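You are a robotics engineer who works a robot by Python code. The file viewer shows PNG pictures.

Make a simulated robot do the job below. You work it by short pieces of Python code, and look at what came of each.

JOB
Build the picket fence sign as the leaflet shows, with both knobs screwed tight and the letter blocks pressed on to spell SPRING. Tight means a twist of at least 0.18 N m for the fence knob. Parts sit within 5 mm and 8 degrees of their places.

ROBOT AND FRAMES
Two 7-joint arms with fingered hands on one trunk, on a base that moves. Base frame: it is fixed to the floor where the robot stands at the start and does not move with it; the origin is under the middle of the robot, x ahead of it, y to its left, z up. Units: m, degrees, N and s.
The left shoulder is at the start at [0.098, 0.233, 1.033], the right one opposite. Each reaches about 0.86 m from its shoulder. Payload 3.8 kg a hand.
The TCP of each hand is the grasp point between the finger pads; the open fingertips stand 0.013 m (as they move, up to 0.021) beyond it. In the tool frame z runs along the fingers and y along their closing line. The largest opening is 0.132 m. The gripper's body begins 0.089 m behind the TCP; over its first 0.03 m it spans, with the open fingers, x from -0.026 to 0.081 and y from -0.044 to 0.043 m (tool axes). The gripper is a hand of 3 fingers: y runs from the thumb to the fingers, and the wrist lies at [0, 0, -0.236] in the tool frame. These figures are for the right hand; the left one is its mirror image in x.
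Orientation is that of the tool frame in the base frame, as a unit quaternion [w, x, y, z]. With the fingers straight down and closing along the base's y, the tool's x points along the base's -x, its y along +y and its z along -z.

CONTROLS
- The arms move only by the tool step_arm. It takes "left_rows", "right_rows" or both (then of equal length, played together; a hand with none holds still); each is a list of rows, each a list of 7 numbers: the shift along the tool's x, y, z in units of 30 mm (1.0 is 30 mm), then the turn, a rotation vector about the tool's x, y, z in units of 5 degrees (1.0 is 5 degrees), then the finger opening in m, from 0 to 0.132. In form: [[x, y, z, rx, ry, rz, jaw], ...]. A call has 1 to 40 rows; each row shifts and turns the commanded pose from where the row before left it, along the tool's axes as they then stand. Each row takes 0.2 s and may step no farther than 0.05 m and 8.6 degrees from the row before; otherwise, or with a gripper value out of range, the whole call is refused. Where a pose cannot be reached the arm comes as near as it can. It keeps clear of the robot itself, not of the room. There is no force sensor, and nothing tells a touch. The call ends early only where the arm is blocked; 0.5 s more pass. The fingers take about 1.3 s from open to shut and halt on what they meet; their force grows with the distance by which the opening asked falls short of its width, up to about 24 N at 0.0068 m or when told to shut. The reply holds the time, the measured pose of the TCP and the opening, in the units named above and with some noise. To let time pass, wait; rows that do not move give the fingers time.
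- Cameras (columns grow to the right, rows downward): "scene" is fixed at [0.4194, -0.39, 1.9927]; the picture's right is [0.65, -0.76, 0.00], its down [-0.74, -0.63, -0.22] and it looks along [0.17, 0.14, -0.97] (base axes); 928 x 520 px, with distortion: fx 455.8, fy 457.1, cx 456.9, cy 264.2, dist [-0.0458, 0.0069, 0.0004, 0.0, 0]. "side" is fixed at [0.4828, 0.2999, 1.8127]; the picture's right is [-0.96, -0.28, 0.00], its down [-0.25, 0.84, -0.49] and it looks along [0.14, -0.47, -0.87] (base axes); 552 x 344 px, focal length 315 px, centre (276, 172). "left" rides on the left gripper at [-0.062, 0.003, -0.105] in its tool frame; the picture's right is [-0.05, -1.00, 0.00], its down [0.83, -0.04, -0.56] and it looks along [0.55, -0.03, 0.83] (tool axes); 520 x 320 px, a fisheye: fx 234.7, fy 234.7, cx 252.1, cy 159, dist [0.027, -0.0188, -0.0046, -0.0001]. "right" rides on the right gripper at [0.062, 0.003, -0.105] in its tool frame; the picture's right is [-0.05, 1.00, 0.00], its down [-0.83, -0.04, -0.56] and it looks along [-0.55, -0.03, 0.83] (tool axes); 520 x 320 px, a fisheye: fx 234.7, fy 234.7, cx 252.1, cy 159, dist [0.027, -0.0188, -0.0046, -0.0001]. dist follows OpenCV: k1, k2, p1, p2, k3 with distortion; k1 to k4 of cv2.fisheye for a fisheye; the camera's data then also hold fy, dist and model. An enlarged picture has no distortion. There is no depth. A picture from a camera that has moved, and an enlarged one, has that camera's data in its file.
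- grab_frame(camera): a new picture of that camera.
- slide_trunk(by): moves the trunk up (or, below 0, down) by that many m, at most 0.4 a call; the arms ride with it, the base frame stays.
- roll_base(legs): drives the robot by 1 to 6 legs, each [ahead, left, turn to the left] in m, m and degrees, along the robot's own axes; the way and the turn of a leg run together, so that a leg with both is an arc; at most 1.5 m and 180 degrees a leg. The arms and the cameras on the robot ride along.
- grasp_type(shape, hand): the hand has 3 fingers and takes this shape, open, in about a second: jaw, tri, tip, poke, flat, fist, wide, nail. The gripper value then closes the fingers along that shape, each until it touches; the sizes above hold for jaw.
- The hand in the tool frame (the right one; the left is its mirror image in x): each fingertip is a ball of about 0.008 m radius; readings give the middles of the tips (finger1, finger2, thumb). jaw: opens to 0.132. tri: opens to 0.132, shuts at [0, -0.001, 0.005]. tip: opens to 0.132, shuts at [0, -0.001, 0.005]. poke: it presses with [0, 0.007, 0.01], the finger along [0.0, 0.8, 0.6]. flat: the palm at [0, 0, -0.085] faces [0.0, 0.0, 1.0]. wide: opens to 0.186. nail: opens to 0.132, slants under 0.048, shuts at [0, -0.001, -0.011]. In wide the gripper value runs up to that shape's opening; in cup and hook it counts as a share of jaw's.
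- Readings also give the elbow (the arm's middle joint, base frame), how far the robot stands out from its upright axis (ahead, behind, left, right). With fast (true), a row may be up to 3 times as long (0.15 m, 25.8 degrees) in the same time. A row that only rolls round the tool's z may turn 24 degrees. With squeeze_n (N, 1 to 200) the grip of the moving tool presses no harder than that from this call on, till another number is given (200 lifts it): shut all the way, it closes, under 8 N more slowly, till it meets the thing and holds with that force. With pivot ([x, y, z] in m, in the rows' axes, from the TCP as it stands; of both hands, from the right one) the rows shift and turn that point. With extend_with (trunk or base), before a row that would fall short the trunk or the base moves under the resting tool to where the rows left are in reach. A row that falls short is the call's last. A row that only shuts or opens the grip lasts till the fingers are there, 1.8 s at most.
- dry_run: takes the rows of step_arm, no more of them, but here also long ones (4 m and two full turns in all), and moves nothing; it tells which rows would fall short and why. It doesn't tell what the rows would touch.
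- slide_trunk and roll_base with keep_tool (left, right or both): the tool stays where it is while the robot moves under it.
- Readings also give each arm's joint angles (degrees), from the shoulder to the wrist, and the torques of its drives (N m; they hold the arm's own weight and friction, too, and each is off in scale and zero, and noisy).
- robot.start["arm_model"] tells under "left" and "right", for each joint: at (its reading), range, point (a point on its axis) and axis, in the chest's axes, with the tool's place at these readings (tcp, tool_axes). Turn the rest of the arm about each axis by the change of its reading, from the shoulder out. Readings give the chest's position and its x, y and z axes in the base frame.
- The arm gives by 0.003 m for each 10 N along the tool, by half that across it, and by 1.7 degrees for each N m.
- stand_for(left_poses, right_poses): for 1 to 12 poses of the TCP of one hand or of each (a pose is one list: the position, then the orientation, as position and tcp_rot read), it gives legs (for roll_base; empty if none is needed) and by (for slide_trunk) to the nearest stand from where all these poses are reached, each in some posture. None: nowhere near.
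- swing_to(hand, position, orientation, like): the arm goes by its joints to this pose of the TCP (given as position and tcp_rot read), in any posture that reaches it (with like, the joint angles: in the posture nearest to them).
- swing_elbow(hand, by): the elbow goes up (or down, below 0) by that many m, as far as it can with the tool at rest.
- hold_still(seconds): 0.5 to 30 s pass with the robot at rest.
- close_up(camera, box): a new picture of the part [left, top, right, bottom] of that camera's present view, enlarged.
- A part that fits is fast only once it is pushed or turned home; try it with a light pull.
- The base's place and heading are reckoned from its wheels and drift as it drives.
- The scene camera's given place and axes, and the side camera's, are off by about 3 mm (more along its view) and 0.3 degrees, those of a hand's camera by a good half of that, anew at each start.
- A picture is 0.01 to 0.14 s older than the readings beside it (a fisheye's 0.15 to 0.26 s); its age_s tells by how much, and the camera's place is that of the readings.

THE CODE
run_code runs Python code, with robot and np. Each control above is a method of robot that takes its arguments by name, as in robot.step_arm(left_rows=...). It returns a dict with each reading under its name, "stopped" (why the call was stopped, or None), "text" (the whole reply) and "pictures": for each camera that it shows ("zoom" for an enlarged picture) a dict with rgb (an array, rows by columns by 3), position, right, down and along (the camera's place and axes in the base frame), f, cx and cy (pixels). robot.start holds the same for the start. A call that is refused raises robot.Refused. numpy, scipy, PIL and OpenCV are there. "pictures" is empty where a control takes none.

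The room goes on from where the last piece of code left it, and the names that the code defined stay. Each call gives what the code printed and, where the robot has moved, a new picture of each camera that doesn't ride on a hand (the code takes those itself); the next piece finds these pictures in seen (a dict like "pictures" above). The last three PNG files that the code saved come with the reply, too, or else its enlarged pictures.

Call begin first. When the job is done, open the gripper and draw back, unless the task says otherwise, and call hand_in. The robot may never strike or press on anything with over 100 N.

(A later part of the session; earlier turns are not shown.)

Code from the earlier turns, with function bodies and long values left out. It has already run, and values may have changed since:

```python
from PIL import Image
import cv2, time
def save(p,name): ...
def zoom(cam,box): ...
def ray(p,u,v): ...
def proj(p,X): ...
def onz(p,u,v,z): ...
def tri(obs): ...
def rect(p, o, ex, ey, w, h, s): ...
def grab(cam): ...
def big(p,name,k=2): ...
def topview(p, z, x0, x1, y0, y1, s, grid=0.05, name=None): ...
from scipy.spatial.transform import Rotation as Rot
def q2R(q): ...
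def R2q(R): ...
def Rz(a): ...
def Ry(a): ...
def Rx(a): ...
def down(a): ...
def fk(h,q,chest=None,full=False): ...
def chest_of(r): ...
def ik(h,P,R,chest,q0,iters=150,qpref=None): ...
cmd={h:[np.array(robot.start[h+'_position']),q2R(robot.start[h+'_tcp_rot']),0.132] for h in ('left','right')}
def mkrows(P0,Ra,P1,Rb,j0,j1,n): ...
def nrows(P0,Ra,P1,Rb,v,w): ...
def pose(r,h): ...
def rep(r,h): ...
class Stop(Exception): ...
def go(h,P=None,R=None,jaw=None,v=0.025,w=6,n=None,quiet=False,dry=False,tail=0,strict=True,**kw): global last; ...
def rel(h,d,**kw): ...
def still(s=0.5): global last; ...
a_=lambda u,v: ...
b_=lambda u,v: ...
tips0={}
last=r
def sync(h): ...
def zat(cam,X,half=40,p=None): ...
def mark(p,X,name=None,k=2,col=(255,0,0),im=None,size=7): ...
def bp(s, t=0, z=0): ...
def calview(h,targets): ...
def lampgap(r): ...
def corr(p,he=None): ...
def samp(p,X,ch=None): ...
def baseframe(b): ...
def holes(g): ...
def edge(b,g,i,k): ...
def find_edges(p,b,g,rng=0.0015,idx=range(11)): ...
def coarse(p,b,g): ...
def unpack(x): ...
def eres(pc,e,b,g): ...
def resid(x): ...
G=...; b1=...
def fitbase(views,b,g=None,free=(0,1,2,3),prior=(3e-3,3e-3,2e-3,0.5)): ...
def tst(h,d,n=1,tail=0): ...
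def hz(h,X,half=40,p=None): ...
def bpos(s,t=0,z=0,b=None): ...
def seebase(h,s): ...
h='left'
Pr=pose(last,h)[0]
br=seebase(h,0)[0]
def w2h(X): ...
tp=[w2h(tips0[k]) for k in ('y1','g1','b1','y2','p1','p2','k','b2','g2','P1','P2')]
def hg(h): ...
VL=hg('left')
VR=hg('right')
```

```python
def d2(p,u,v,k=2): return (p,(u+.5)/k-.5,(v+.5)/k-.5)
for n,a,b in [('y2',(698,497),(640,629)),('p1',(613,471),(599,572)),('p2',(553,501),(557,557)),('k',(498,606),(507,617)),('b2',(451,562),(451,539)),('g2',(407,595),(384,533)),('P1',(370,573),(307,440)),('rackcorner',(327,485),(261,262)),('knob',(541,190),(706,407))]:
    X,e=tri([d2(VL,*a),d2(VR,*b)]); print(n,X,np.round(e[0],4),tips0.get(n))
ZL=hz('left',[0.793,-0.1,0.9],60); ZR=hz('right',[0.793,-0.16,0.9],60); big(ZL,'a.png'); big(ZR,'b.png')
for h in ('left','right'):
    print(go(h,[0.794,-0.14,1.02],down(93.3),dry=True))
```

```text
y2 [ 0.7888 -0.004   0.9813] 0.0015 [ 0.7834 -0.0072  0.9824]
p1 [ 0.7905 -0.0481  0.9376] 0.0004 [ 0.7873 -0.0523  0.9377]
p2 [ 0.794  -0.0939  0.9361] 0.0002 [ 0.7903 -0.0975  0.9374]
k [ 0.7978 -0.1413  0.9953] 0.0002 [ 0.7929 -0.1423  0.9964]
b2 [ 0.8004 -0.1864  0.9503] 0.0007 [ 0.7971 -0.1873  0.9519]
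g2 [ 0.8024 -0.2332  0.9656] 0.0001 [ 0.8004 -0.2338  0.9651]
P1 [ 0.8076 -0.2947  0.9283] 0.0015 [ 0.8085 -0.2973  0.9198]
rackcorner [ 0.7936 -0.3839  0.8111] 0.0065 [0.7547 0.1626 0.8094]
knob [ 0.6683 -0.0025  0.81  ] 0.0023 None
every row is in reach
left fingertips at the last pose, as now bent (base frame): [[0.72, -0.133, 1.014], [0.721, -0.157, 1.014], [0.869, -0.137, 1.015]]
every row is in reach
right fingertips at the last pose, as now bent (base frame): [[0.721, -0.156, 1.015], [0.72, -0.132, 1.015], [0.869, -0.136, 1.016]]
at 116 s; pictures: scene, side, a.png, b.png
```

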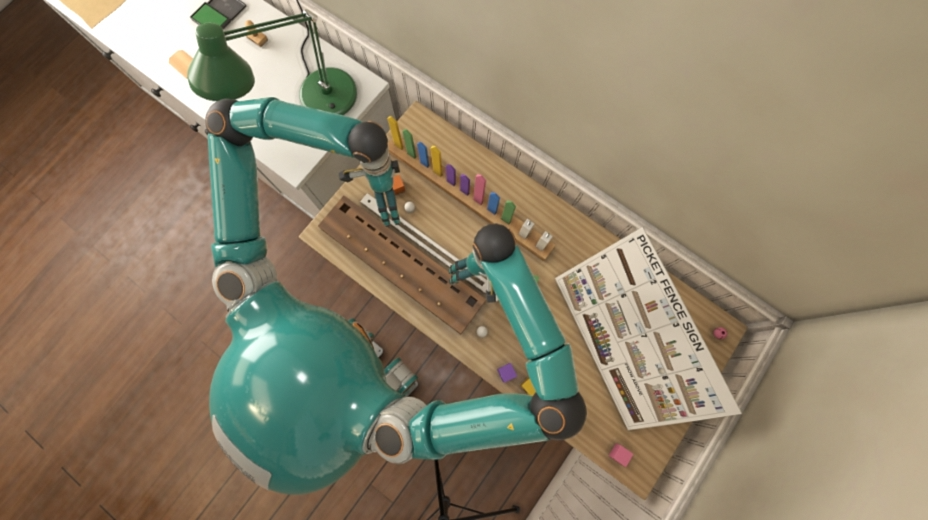

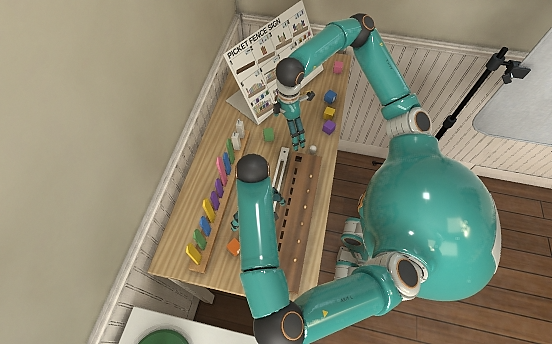

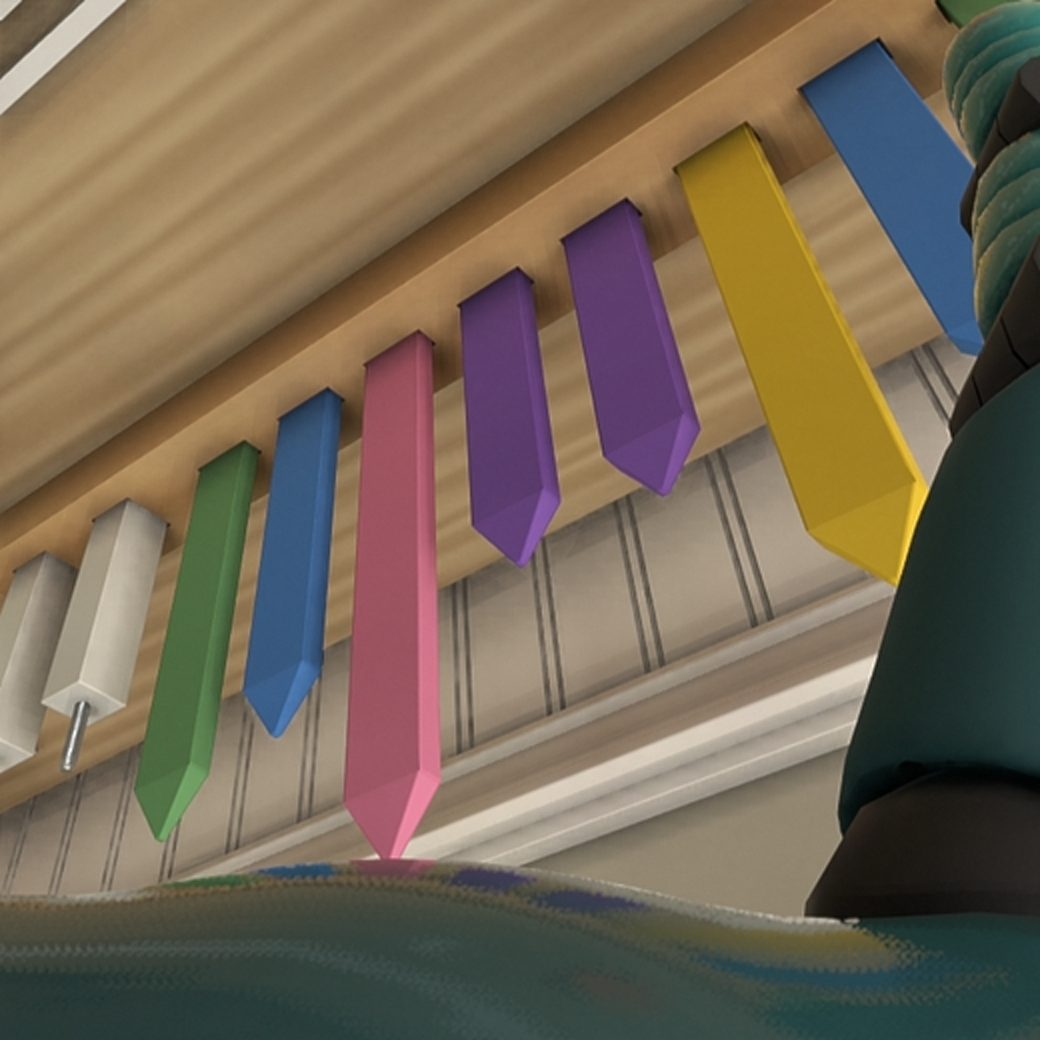

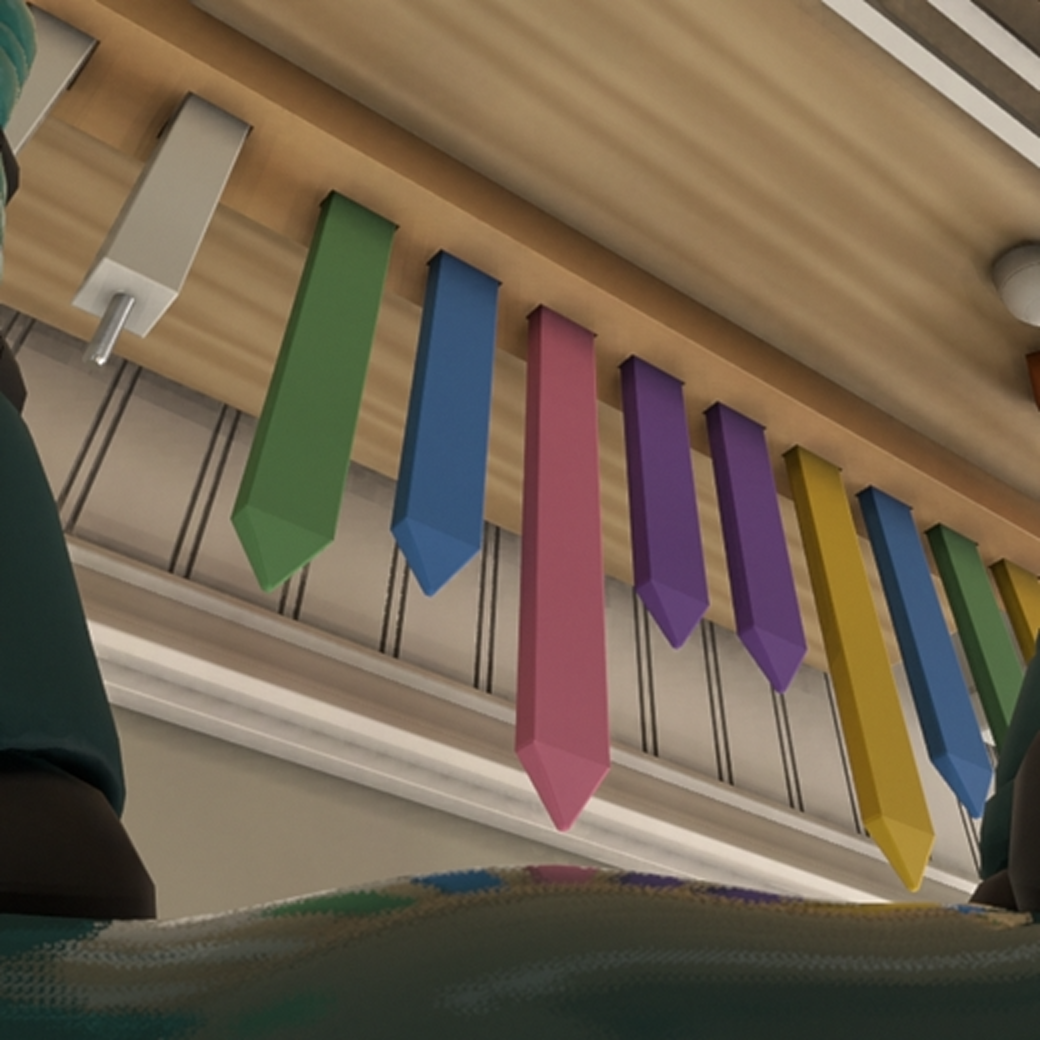

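```python
for n,a,b in [('k slot R',(364,367),(540,304)),('k slot L',(418,330),(597,335)),('k sh R',(344,802),(533,742)),('k sh L',(418,768),(610,766)),('g slot R',(198,470),(331,191)),('g slot L',(246,440),(398,226)),('y slot R',(674,169),(797,446)),('y slot L',(747,122),(843,470)),('b1 slot R',(799,89),(870,486)),('b1 slot L',(879,38),(914,508)),('g tip',(162,840),(268,590)),('b tip',(277,737),(430,596)),('p2 tip',(523,566),(678,648)),('p1 tip',(665,495),(781,692)),('stud',(66,767),(95,359)),('post R',(44,703),(104,258)),('post L',(81,682),(178,291)),('post slot R',(92,521),(190,92)),('post slot L',(127,499),(253,127))]:
    X,e=tri([d2(ZL,*a),d2(ZR,*b)]); print(n,X,np.round(e[0],4))
go('left',[0.60,0.0,1.0],down(93.3)); print(lampgap(last))
go('right',[0.70,-0.20,1.03],down(93.3),jaw=0.04)
go('right',[0.797,-0.141,1.03],down(93.3)); r=still(0.6); print(r['text'])
big(grab('right'),'a.png')
```

```text
k slot R [ 0.7951 -0.1552  0.8263] 0.0006
k slot L [ 0.7929 -0.1273  0.8264] 0.001
k sh R [ 0.7948 -0.1549  0.9794] 0.001
k sh L [ 0.793  -0.1295  0.9789] 0.0008
g slot R [ 0.8004 -0.2475  0.8258] 0.0011
g slot L [ 0.799  -0.2196  0.8253] 0.0008
y slot R [ 0.7872 -0.016   0.8267] 0.0011
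y slot L [0.7852 0.0118 0.8268] 0.001
b1 slot R [0.785  0.0305 0.8262] 0.0013
b1 slot L [0.7823 0.0579 0.8269] 0.0009
g tip [ 0.8033 -0.2339  0.9649] 0.0007
b tip [ 0.8009 -0.1876  0.9504] 0.0007
p2 tip [ 0.7959 -0.0949  0.9354] 0.0007
p1 tip [ 0.7935 -0.0489  0.9353] 0.0007
stud [ 0.8061 -0.295   0.9253] 0.0005
post R [ 0.7973 -0.3061  0.9029] 0.0004
post L [ 0.7959 -0.2848  0.9026] 0.0002
post slot R [ 0.7959 -0.3066  0.8258] 0.0008
post slot L [ 0.7944 -0.2833  0.8263] 0.0007
left t=117.9 [ 0.6    -0.0027  1.0008] err mm [ 0.  -2.7  0.8] deg [0.08 0.08 0.02] w 0.1318 q [144.4, 73.0, -80.4, 111.6, -59.7, 97.6, 75.6] el [0.49 0.27 1.18] 
0.054
right t=120.1 [ 0.7003 -0.2003  1.0289] err mm [ 0.3 -0.3 -1.1] deg [ 0.32  0.17 -0.06] w 0.0418 q [146.1, 48.0, -83.1, 76.3, -63.6, 101.2, 58.6] el [ 0.54 -0.44  1.19] 
right t=121.6 [ 0.7904 -0.1427  1.0292] err mm [-6.6 -1.7 -0.8] deg [ 0.16  0.17 -0.22] w 0.0402 q [146.6, 15.8, -87.0, 14.9, -70.7, 109.1, 29.0] el [ 0.54 -0.27  1.16] 
clock: 122.2
left_position: [0.6003, -0.0024, 1.0006]
left_tcp_rot: [0.0, 0.727, -0.686, -0.001]
left_gripper_width: 0.1318
left_shape: jaw
left_fingertips: [[-0.0119, 0.0741, 0.0056], [0.0119, 0.0739, 0.0053], [0.0, -0.075, 0.0043]]
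left_joint angles: [144.3, 73.1, -80.3, 111.6, -59.7, 97.7, 75.5]
left_joint torques: [11.9, 0.62, 4.71, -2.97, -0.18, -0.04, -0.09]
left_elbow: [0.4877, 0.2704, 1.1826]
right_position: [0.7909, -0.1426, 1.0295]
right_tcp_rot: [0.0, 0.726, -0.688, -0.001]
right_gripper_width: 0.0402
right_shape: jaw
right_fingertips: [[0.0122, 0.028, 0.0052], [-0.0119, 0.0274, 0.0044], [0.0, -0.0296, 0.0042]]
right_joint angles: [146.6, 15.9, -87.0, 15.2, -70.7, 108.9, 29.2]
right_joint torques: [11.88, 5.34, 3.09, -1.87, -0.01, -0.09, 0.07]
right_elbow: [0.5413, -0.269, 1.1605]
trunk travel left (down, up): [-0.325, 0.157]
robot x, y, heading: [0.1711, -0.1471, -0.3]
stands out: [0.692, 0.284, 0.485, 0.307]
chest position: [0.2196, -0.1488, 1.0243]
chest axes: [[0.8576, -0.0047, -0.5143], [0.0056, 1.0, 0.0], [0.5143, -0.0029, 0.8576]]
at 122 s; pictures: scene, side, a.png
```

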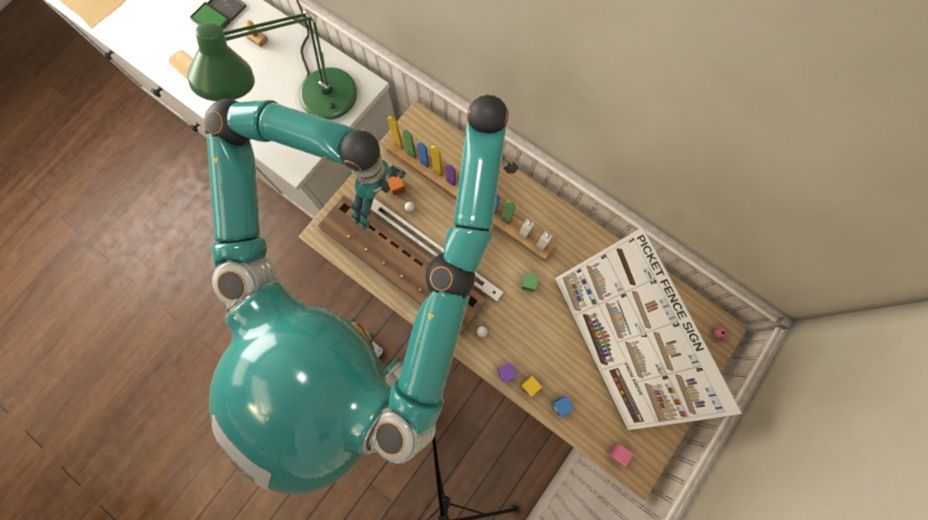

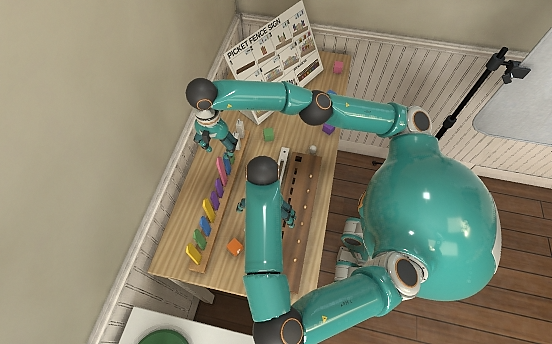

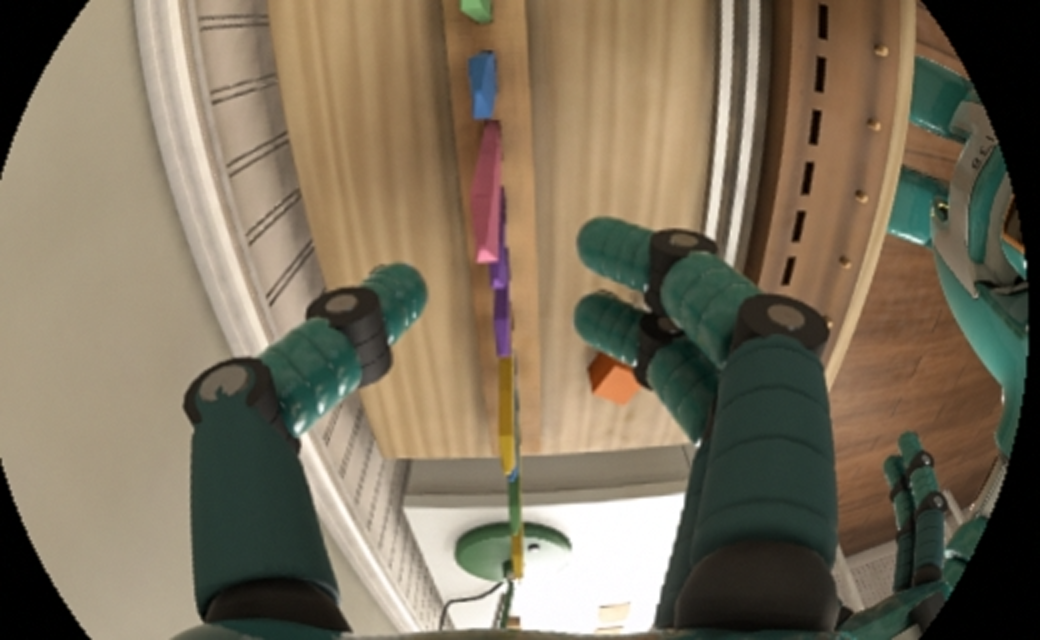

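```python
go('right',[0.70,-0.17,1.02])
ims=[]
for sh in ('tri','tip','nail','jaw'):
    r=robot.grasp_type(shape=sh,hand='right'); cmd['right'][2]=0.132
    for j in (0.03,0.008):
        r=go('right',jaw=j,quiet=True); r=still(0.5); print(sh,j,r['right_gripper_width'],r['right_fingertips'])
    ims.append(grab('right')['rgb'])
Image.fromarray(np.vstack([np.hstack(ims[:2]),np.hstack(ims[2:])])).save('a.png')
```

```text
right t=123.7 [ 0.6948 -0.1721  1.0189] err mm [-5.2 -2.1 -1.1] deg [ 0.   -0.16 -0.38] w 0.0402 q [146.7, 44.3, -83.8, 75.8, -63.3, 99.5, 61.4] el [ 0.54 -0.42  1.19] 
tri 0.03 0.0297 [[0.0114, 0.022, 0.0047], [-0.0124, 0.0227, 0.005], [-0.0001, -0.0251, 0.0037]]
tri 0.008 0.0075 [[0.012, 0.0118, 0.0054], [-0.0123, 0.0127, 0.0054], [-0.0004, -0.0129, 0.0047]]
tip 0.03 0.0298 [[0.0125, 0.0226, 0.0045], [-0.0123, 0.0227, 0.005], [-0.0003, -0.0245, 0.0049]]
tip 0.008 0.0082 [[0.0115, 0.0118, 0.0051], [-0.0122, 0.0117, 0.0053], [0.0, -0.0131, 0.0047]]
nail 0.03 0.0307 [[0.0119, 0.0236, -0.0117], [-0.012, 0.0231, -0.0105], [-0.0002, -0.0242, -0.0117]]
nail 0.008 0.0078 [[0.0118, 0.011, -0.0108], [-0.0116, 0.0121, -0.0116], [0.0003, -0.0126, -0.0118]]
jaw 0.03 0.0297 [[0.0129, 0.0218, 0.0049], [-0.0114, 0.0232, 0.0049], [0.0001, -0.024, 0.0045]]
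jaw 0.008 0.0074 [[0.0119, 0.012, 0.0052], [-0.012, 0.0122, 0.0052], [0.0005, -0.0134, 0.0039]]
at 147 s; pictures: scene, side, a.png
```

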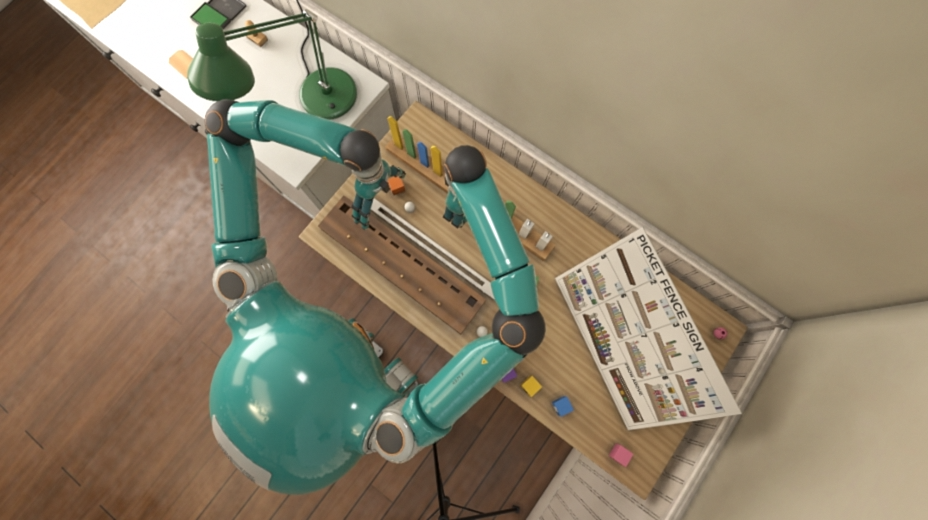

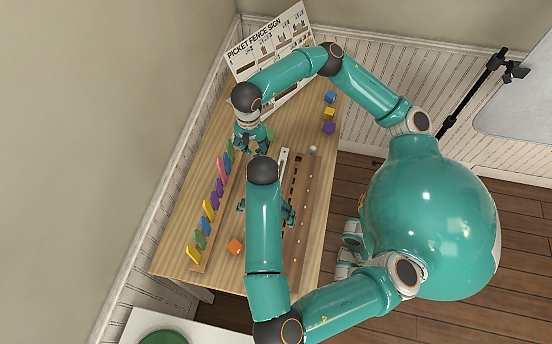

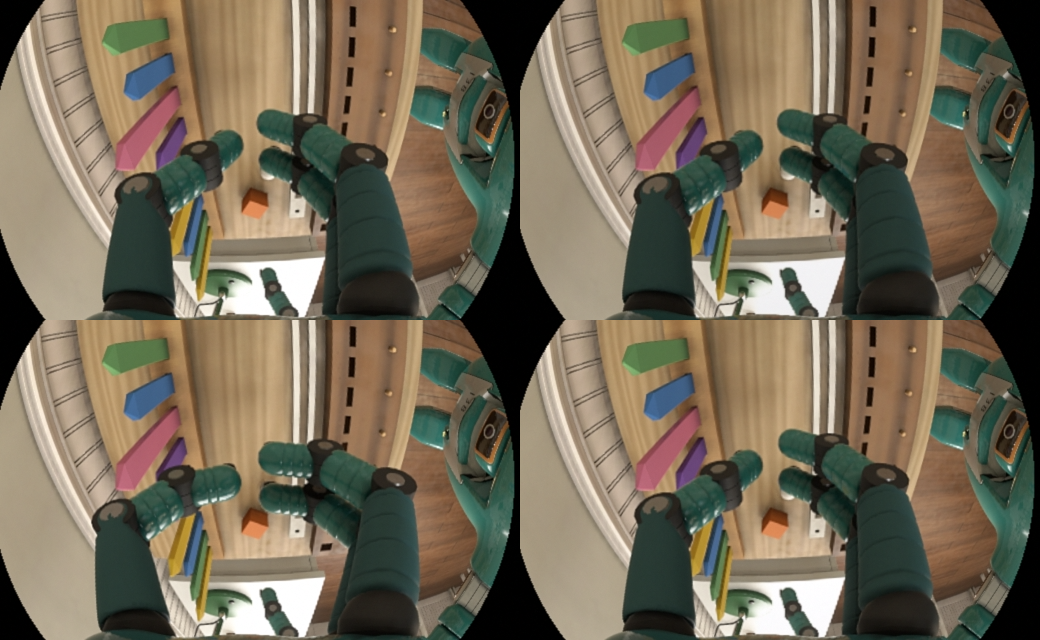

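```python
def fix(h,g=0.35):
    P,R=pose(last,h); e=P-cmd[h][0]
    cmd[h][0]=cmd[h][0]+e*(1.0 if np.linalg.norm(e)>0.0035 else g)
    rv=Rot.from_matrix(R@cmd[h][1].T).as_rotvec()
    cmd[h][1]=Rot.from_rotvec(rv*(1.0 if np.linalg.norm(rv)>0.015 else g)).as_matrix()@cmd[h][1]
def goto(h,P=None,R=None,tol=None,tries=4,quiet=False,**kw):
    P=cmd[h][0].copy() if P is None else np.array(P,float); R=cmd[h][1].copy() if R is None else R
    for i in range(tries):
        go(h,P,R,quiet=True,**kw); still(0.5); e=pose(last,h)[0]-P; fix(h)
        if tol is None or np.linalg.norm(e)<tol: break
    if not quiet:
        print(h,'t=%.0f'%last['clock'],pose(last,h)[0],'err',(e*1e3).round(1),'rot',np.degrees(Rot.from_matrix(pose(last,h)[1]@R.T).as_rotvec()).round(1),'w',last[h+'_gripper_width'],'q',np.round(last[h+'_joint angles']),'lamp',lampgap(last))
    if lampgap(last)<0.015: raise Stop('lamp near')
    return last
fix('right'); fix('left')
RK=3.2
def rackp(y): return np.array([0.7982-np.tan(np.radians(RK))*(y+0.1415),y])
goto('right',[0.72,-0.15,1.02],down(RK+90),jaw=0.035)
goto('right',[0.785,-0.142,1.015])
goto('right',[0.795,-0.142,0.985])
goto('right',[*rackp(-0.1417),0.95],tol=0.0015)
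big(grab('right'),'a.png'); big(hz('right',cmd['right'][0],50),'b.png')
```

```text
right t=148 [ 0.7193 -0.1512  1.0218] err [-0.7 -1.2  1.8] rot [0.2 0.  0. ] w 0.0345 q [147.  38. -84.  65. -64. 101.  57.] lamp 0.055
right t=149 [ 0.7838 -0.1411  1.017 ] err [-1.2  0.9  2. ] rot [-0.1  0.1 -0.1] w 0.0345 q [146.  23. -86.  32. -69. 105.  38.] lamp 0.055
right t=151 [ 0.7957 -0.1432  0.9846] err [ 0.7 -1.2 -0.4] rot [-0.1  0.1 -0.1] w 0.0345 q [143.  23. -87.  32. -70. 102.  37.] lamp 0.055
right t=152 [ 0.7986 -0.141   0.9491] err [ 0.4  0.7 -0.9] rot [-0.1  0.  -0.1] w 0.0345 q [140.  25. -87.  38. -70.  98.  40.] lamp 0.055
at 152 s; pictures: scene, side, a.png, b.png
```

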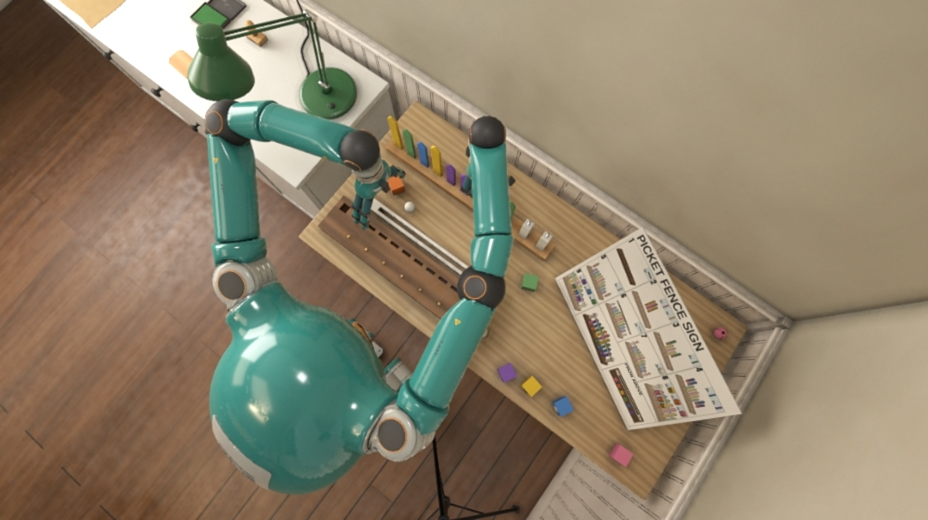

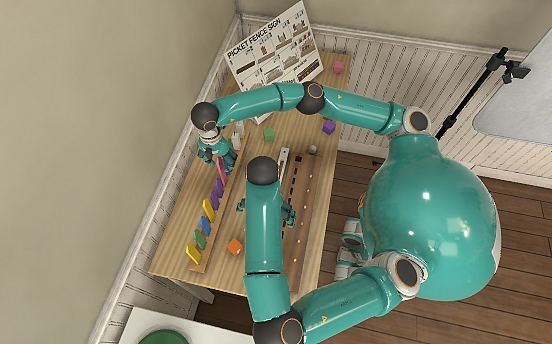

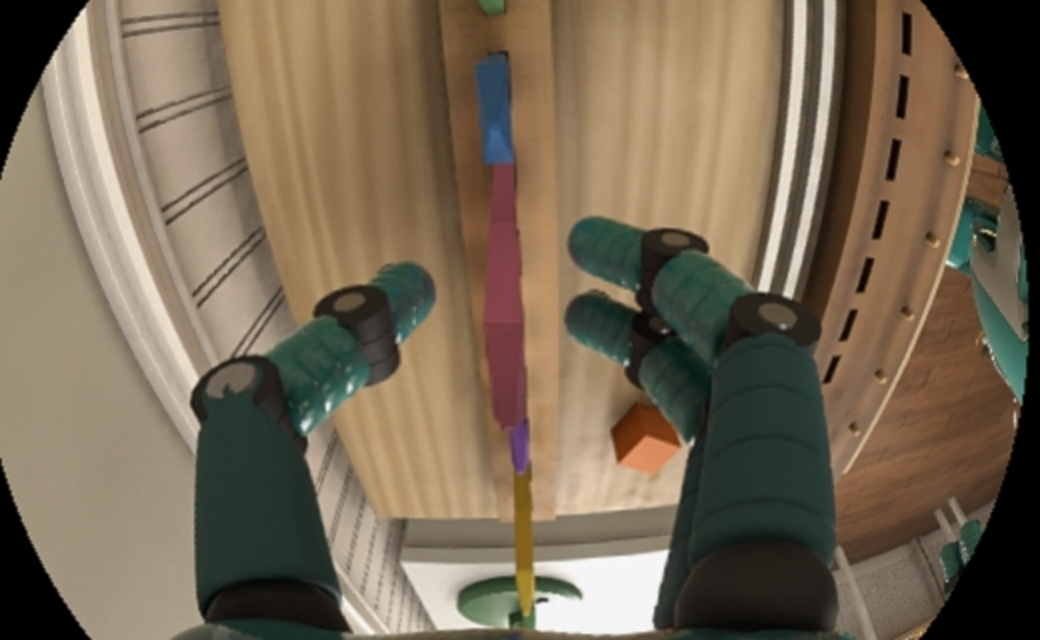

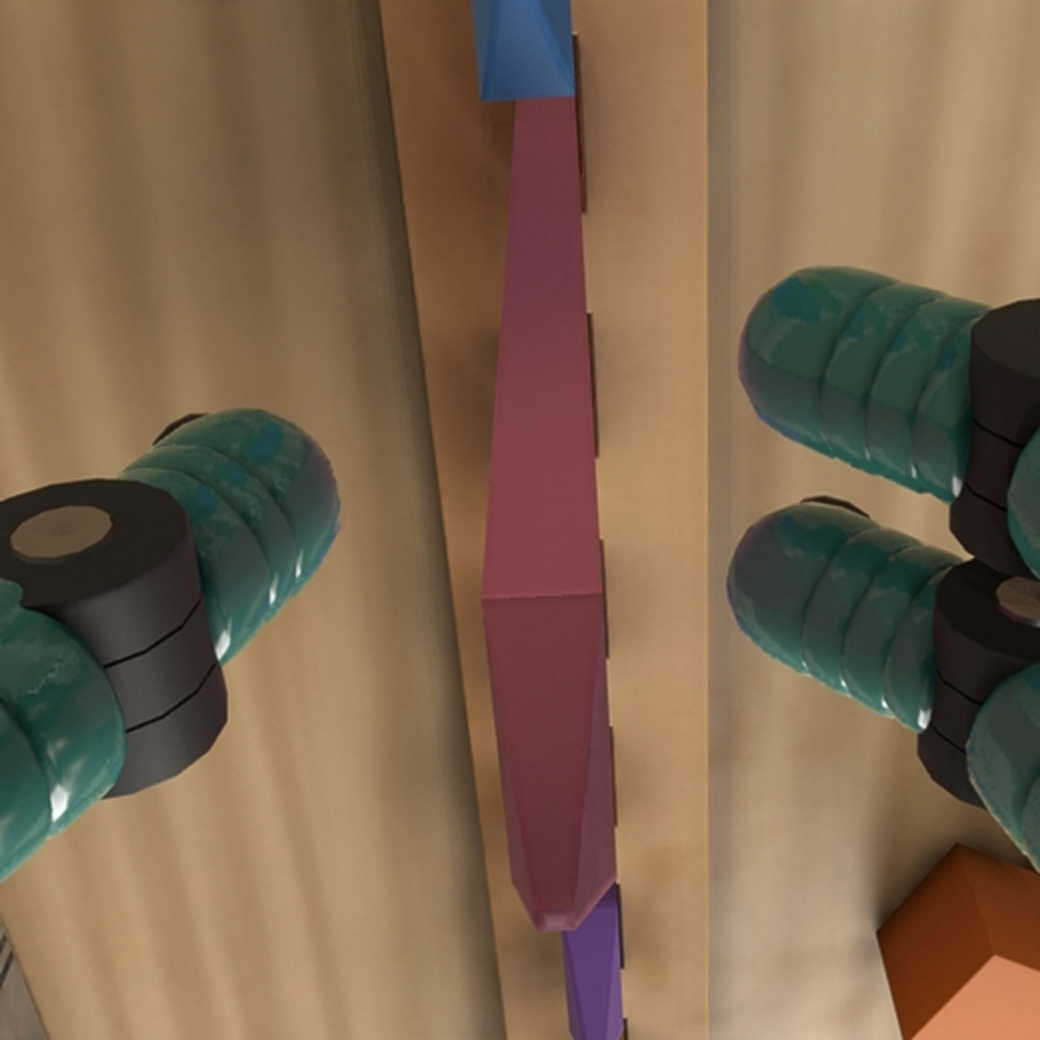

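```python
r=go('right',jaw=0.014,quiet=True); r=go('right',jaw=0.0,squeeze_n=15); r=still(0.5); print(r['right_gripper_width'],r['right_fingertips'])
z0=hz('right',cmd['right'][0]+[0,0,-0.04],50)
rel('right',[0,0,0.035],v=0.006); r=still(0.5); print(r['right_gripper_width'],r['right_fingertips'])
z1=hz('right',cmd['right'][0]+[0,0,-0.04],50)
def pair(zs,name,k=1.5):
    Image.fromarray(np.hstack([cv2.resize(z['rgb'],None,fx=k,fy=k,interpolation=cv2.INTER_CUBIC) for z in zs])).save(name)
pair([z0,z1],'a.png')
z=zoom('side',[195,110,260,190]); big(z,'b.png')
```

```text
right t=154.4 [ 0.7985 -0.1409  0.9491] err mm [ 0.2  0.6 -0.6] deg [-0.04  0.02 -0.04] w 0.004 q [139.5, 24.7, -87.4, 38.1, -70.5, 98.3, 40.4] el [ 0.57 -0.32  1.13] 
0.004 [[0.0117, 0.0089, 0.0052], [-0.0125, 0.0102, 0.0047], [0.0, -0.0103, 0.0038]]
right t=156.6 [ 0.7989 -0.1414  0.9851] err mm [0.6 0.1 0.4] deg [-0.04  0.02 -0.12] w 0.0041 q [142.5, 21.6, -86.9, 29.7, -70.2, 102.6, 36.4] el [ 0.56 -0.3   1.15] 
0.0041 [[0.0117, 0.0089, 0.0052], [-0.0125, 0.0102, 0.0047], [0.0, -0.0103, 0.0038]]
at 157 s; pictures: scene, side, a.png, b.png
```

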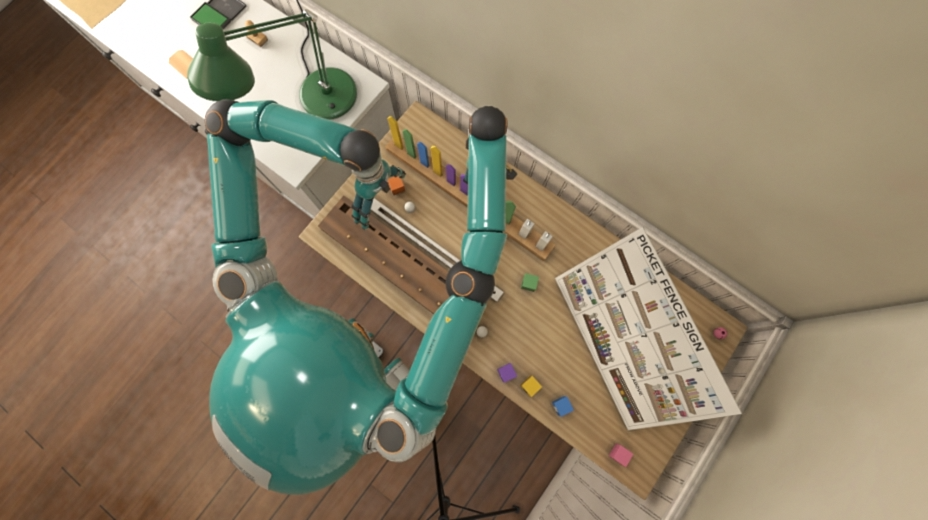

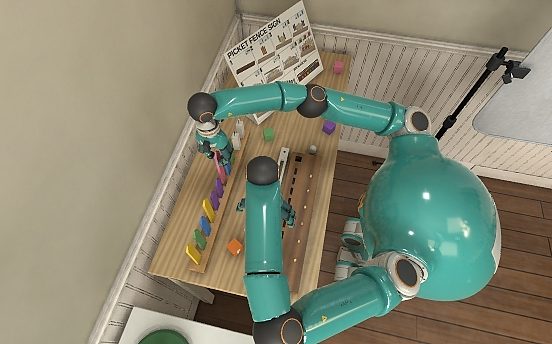

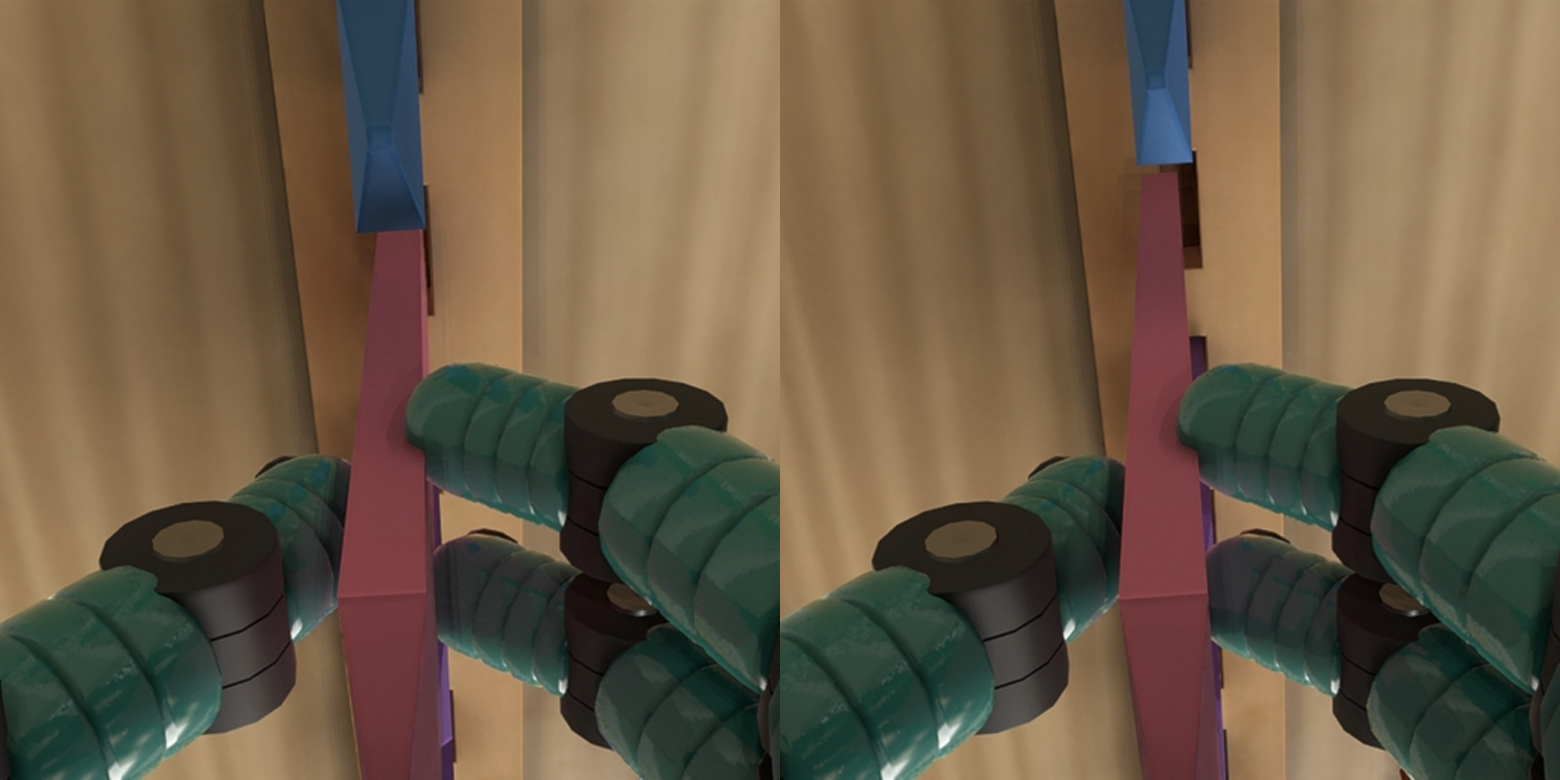

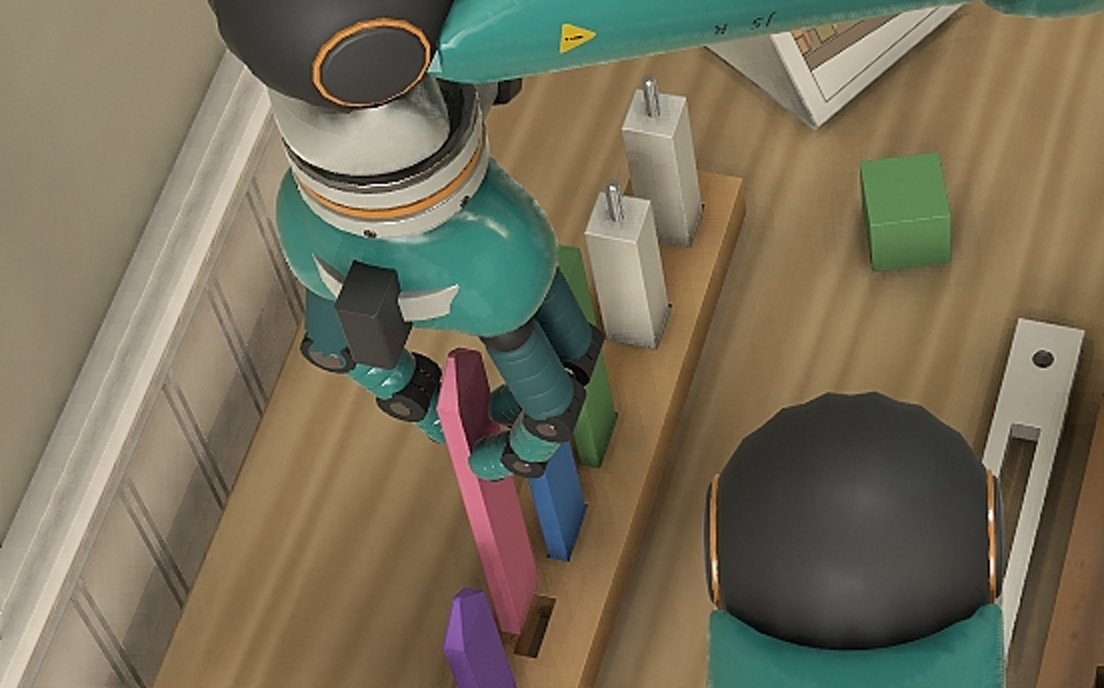

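```python
goto('left',[0.665,0.015,0.91],down(45))
goto('right',[0.76,-0.142,0.99],v=0.01)
goto('right',[0.58,-0.142,1.0],down(93.3),v=0.02)
goto('right',bpos(0,-0.004,0.16),v=0.015)
zr=hz('right',bpos(0,0,0.02),40); zl=hz('left',bpos(0,0,0.02),30); pair([zr,zl],'a.png'); big(grab('left'),'b.png')
```

```text
left t=160 [0.6663 0.015  0.9094] err [ 1.3  0.  -0.6] rot [ 0.1  0.1 -0.3] w 0.1318 q [130.  71. -80. 106. -72.  92.  19.] lamp 0.022
right t=161 [ 0.7611 -0.1409  0.9897] err [ 1.1  1.1 -0.3] rot [-0.  0. -0.] w 0.0041 q [143.  31. -85.  52. -68. 100.  49.] lamp 0.022
right t=164 [ 0.5817 -0.1426  0.9985] err [ 1.7 -0.6 -1.5] rot [-0.1  0.1 -0.2] w 0.0041 q [149.  47. -81. 100. -58.  92.  82.] lamp 0.021
right t=166 [ 0.5584 -0.09    0.9894] err [ 0.9  0.6 -2.3] rot [-0.1  0.1 -0.1] w 0.0041 q [150.  39. -81.  97. -58.  90.  88.] lamp 0.021
at 166 s; pictures: scene, side, a.png, b.png
```

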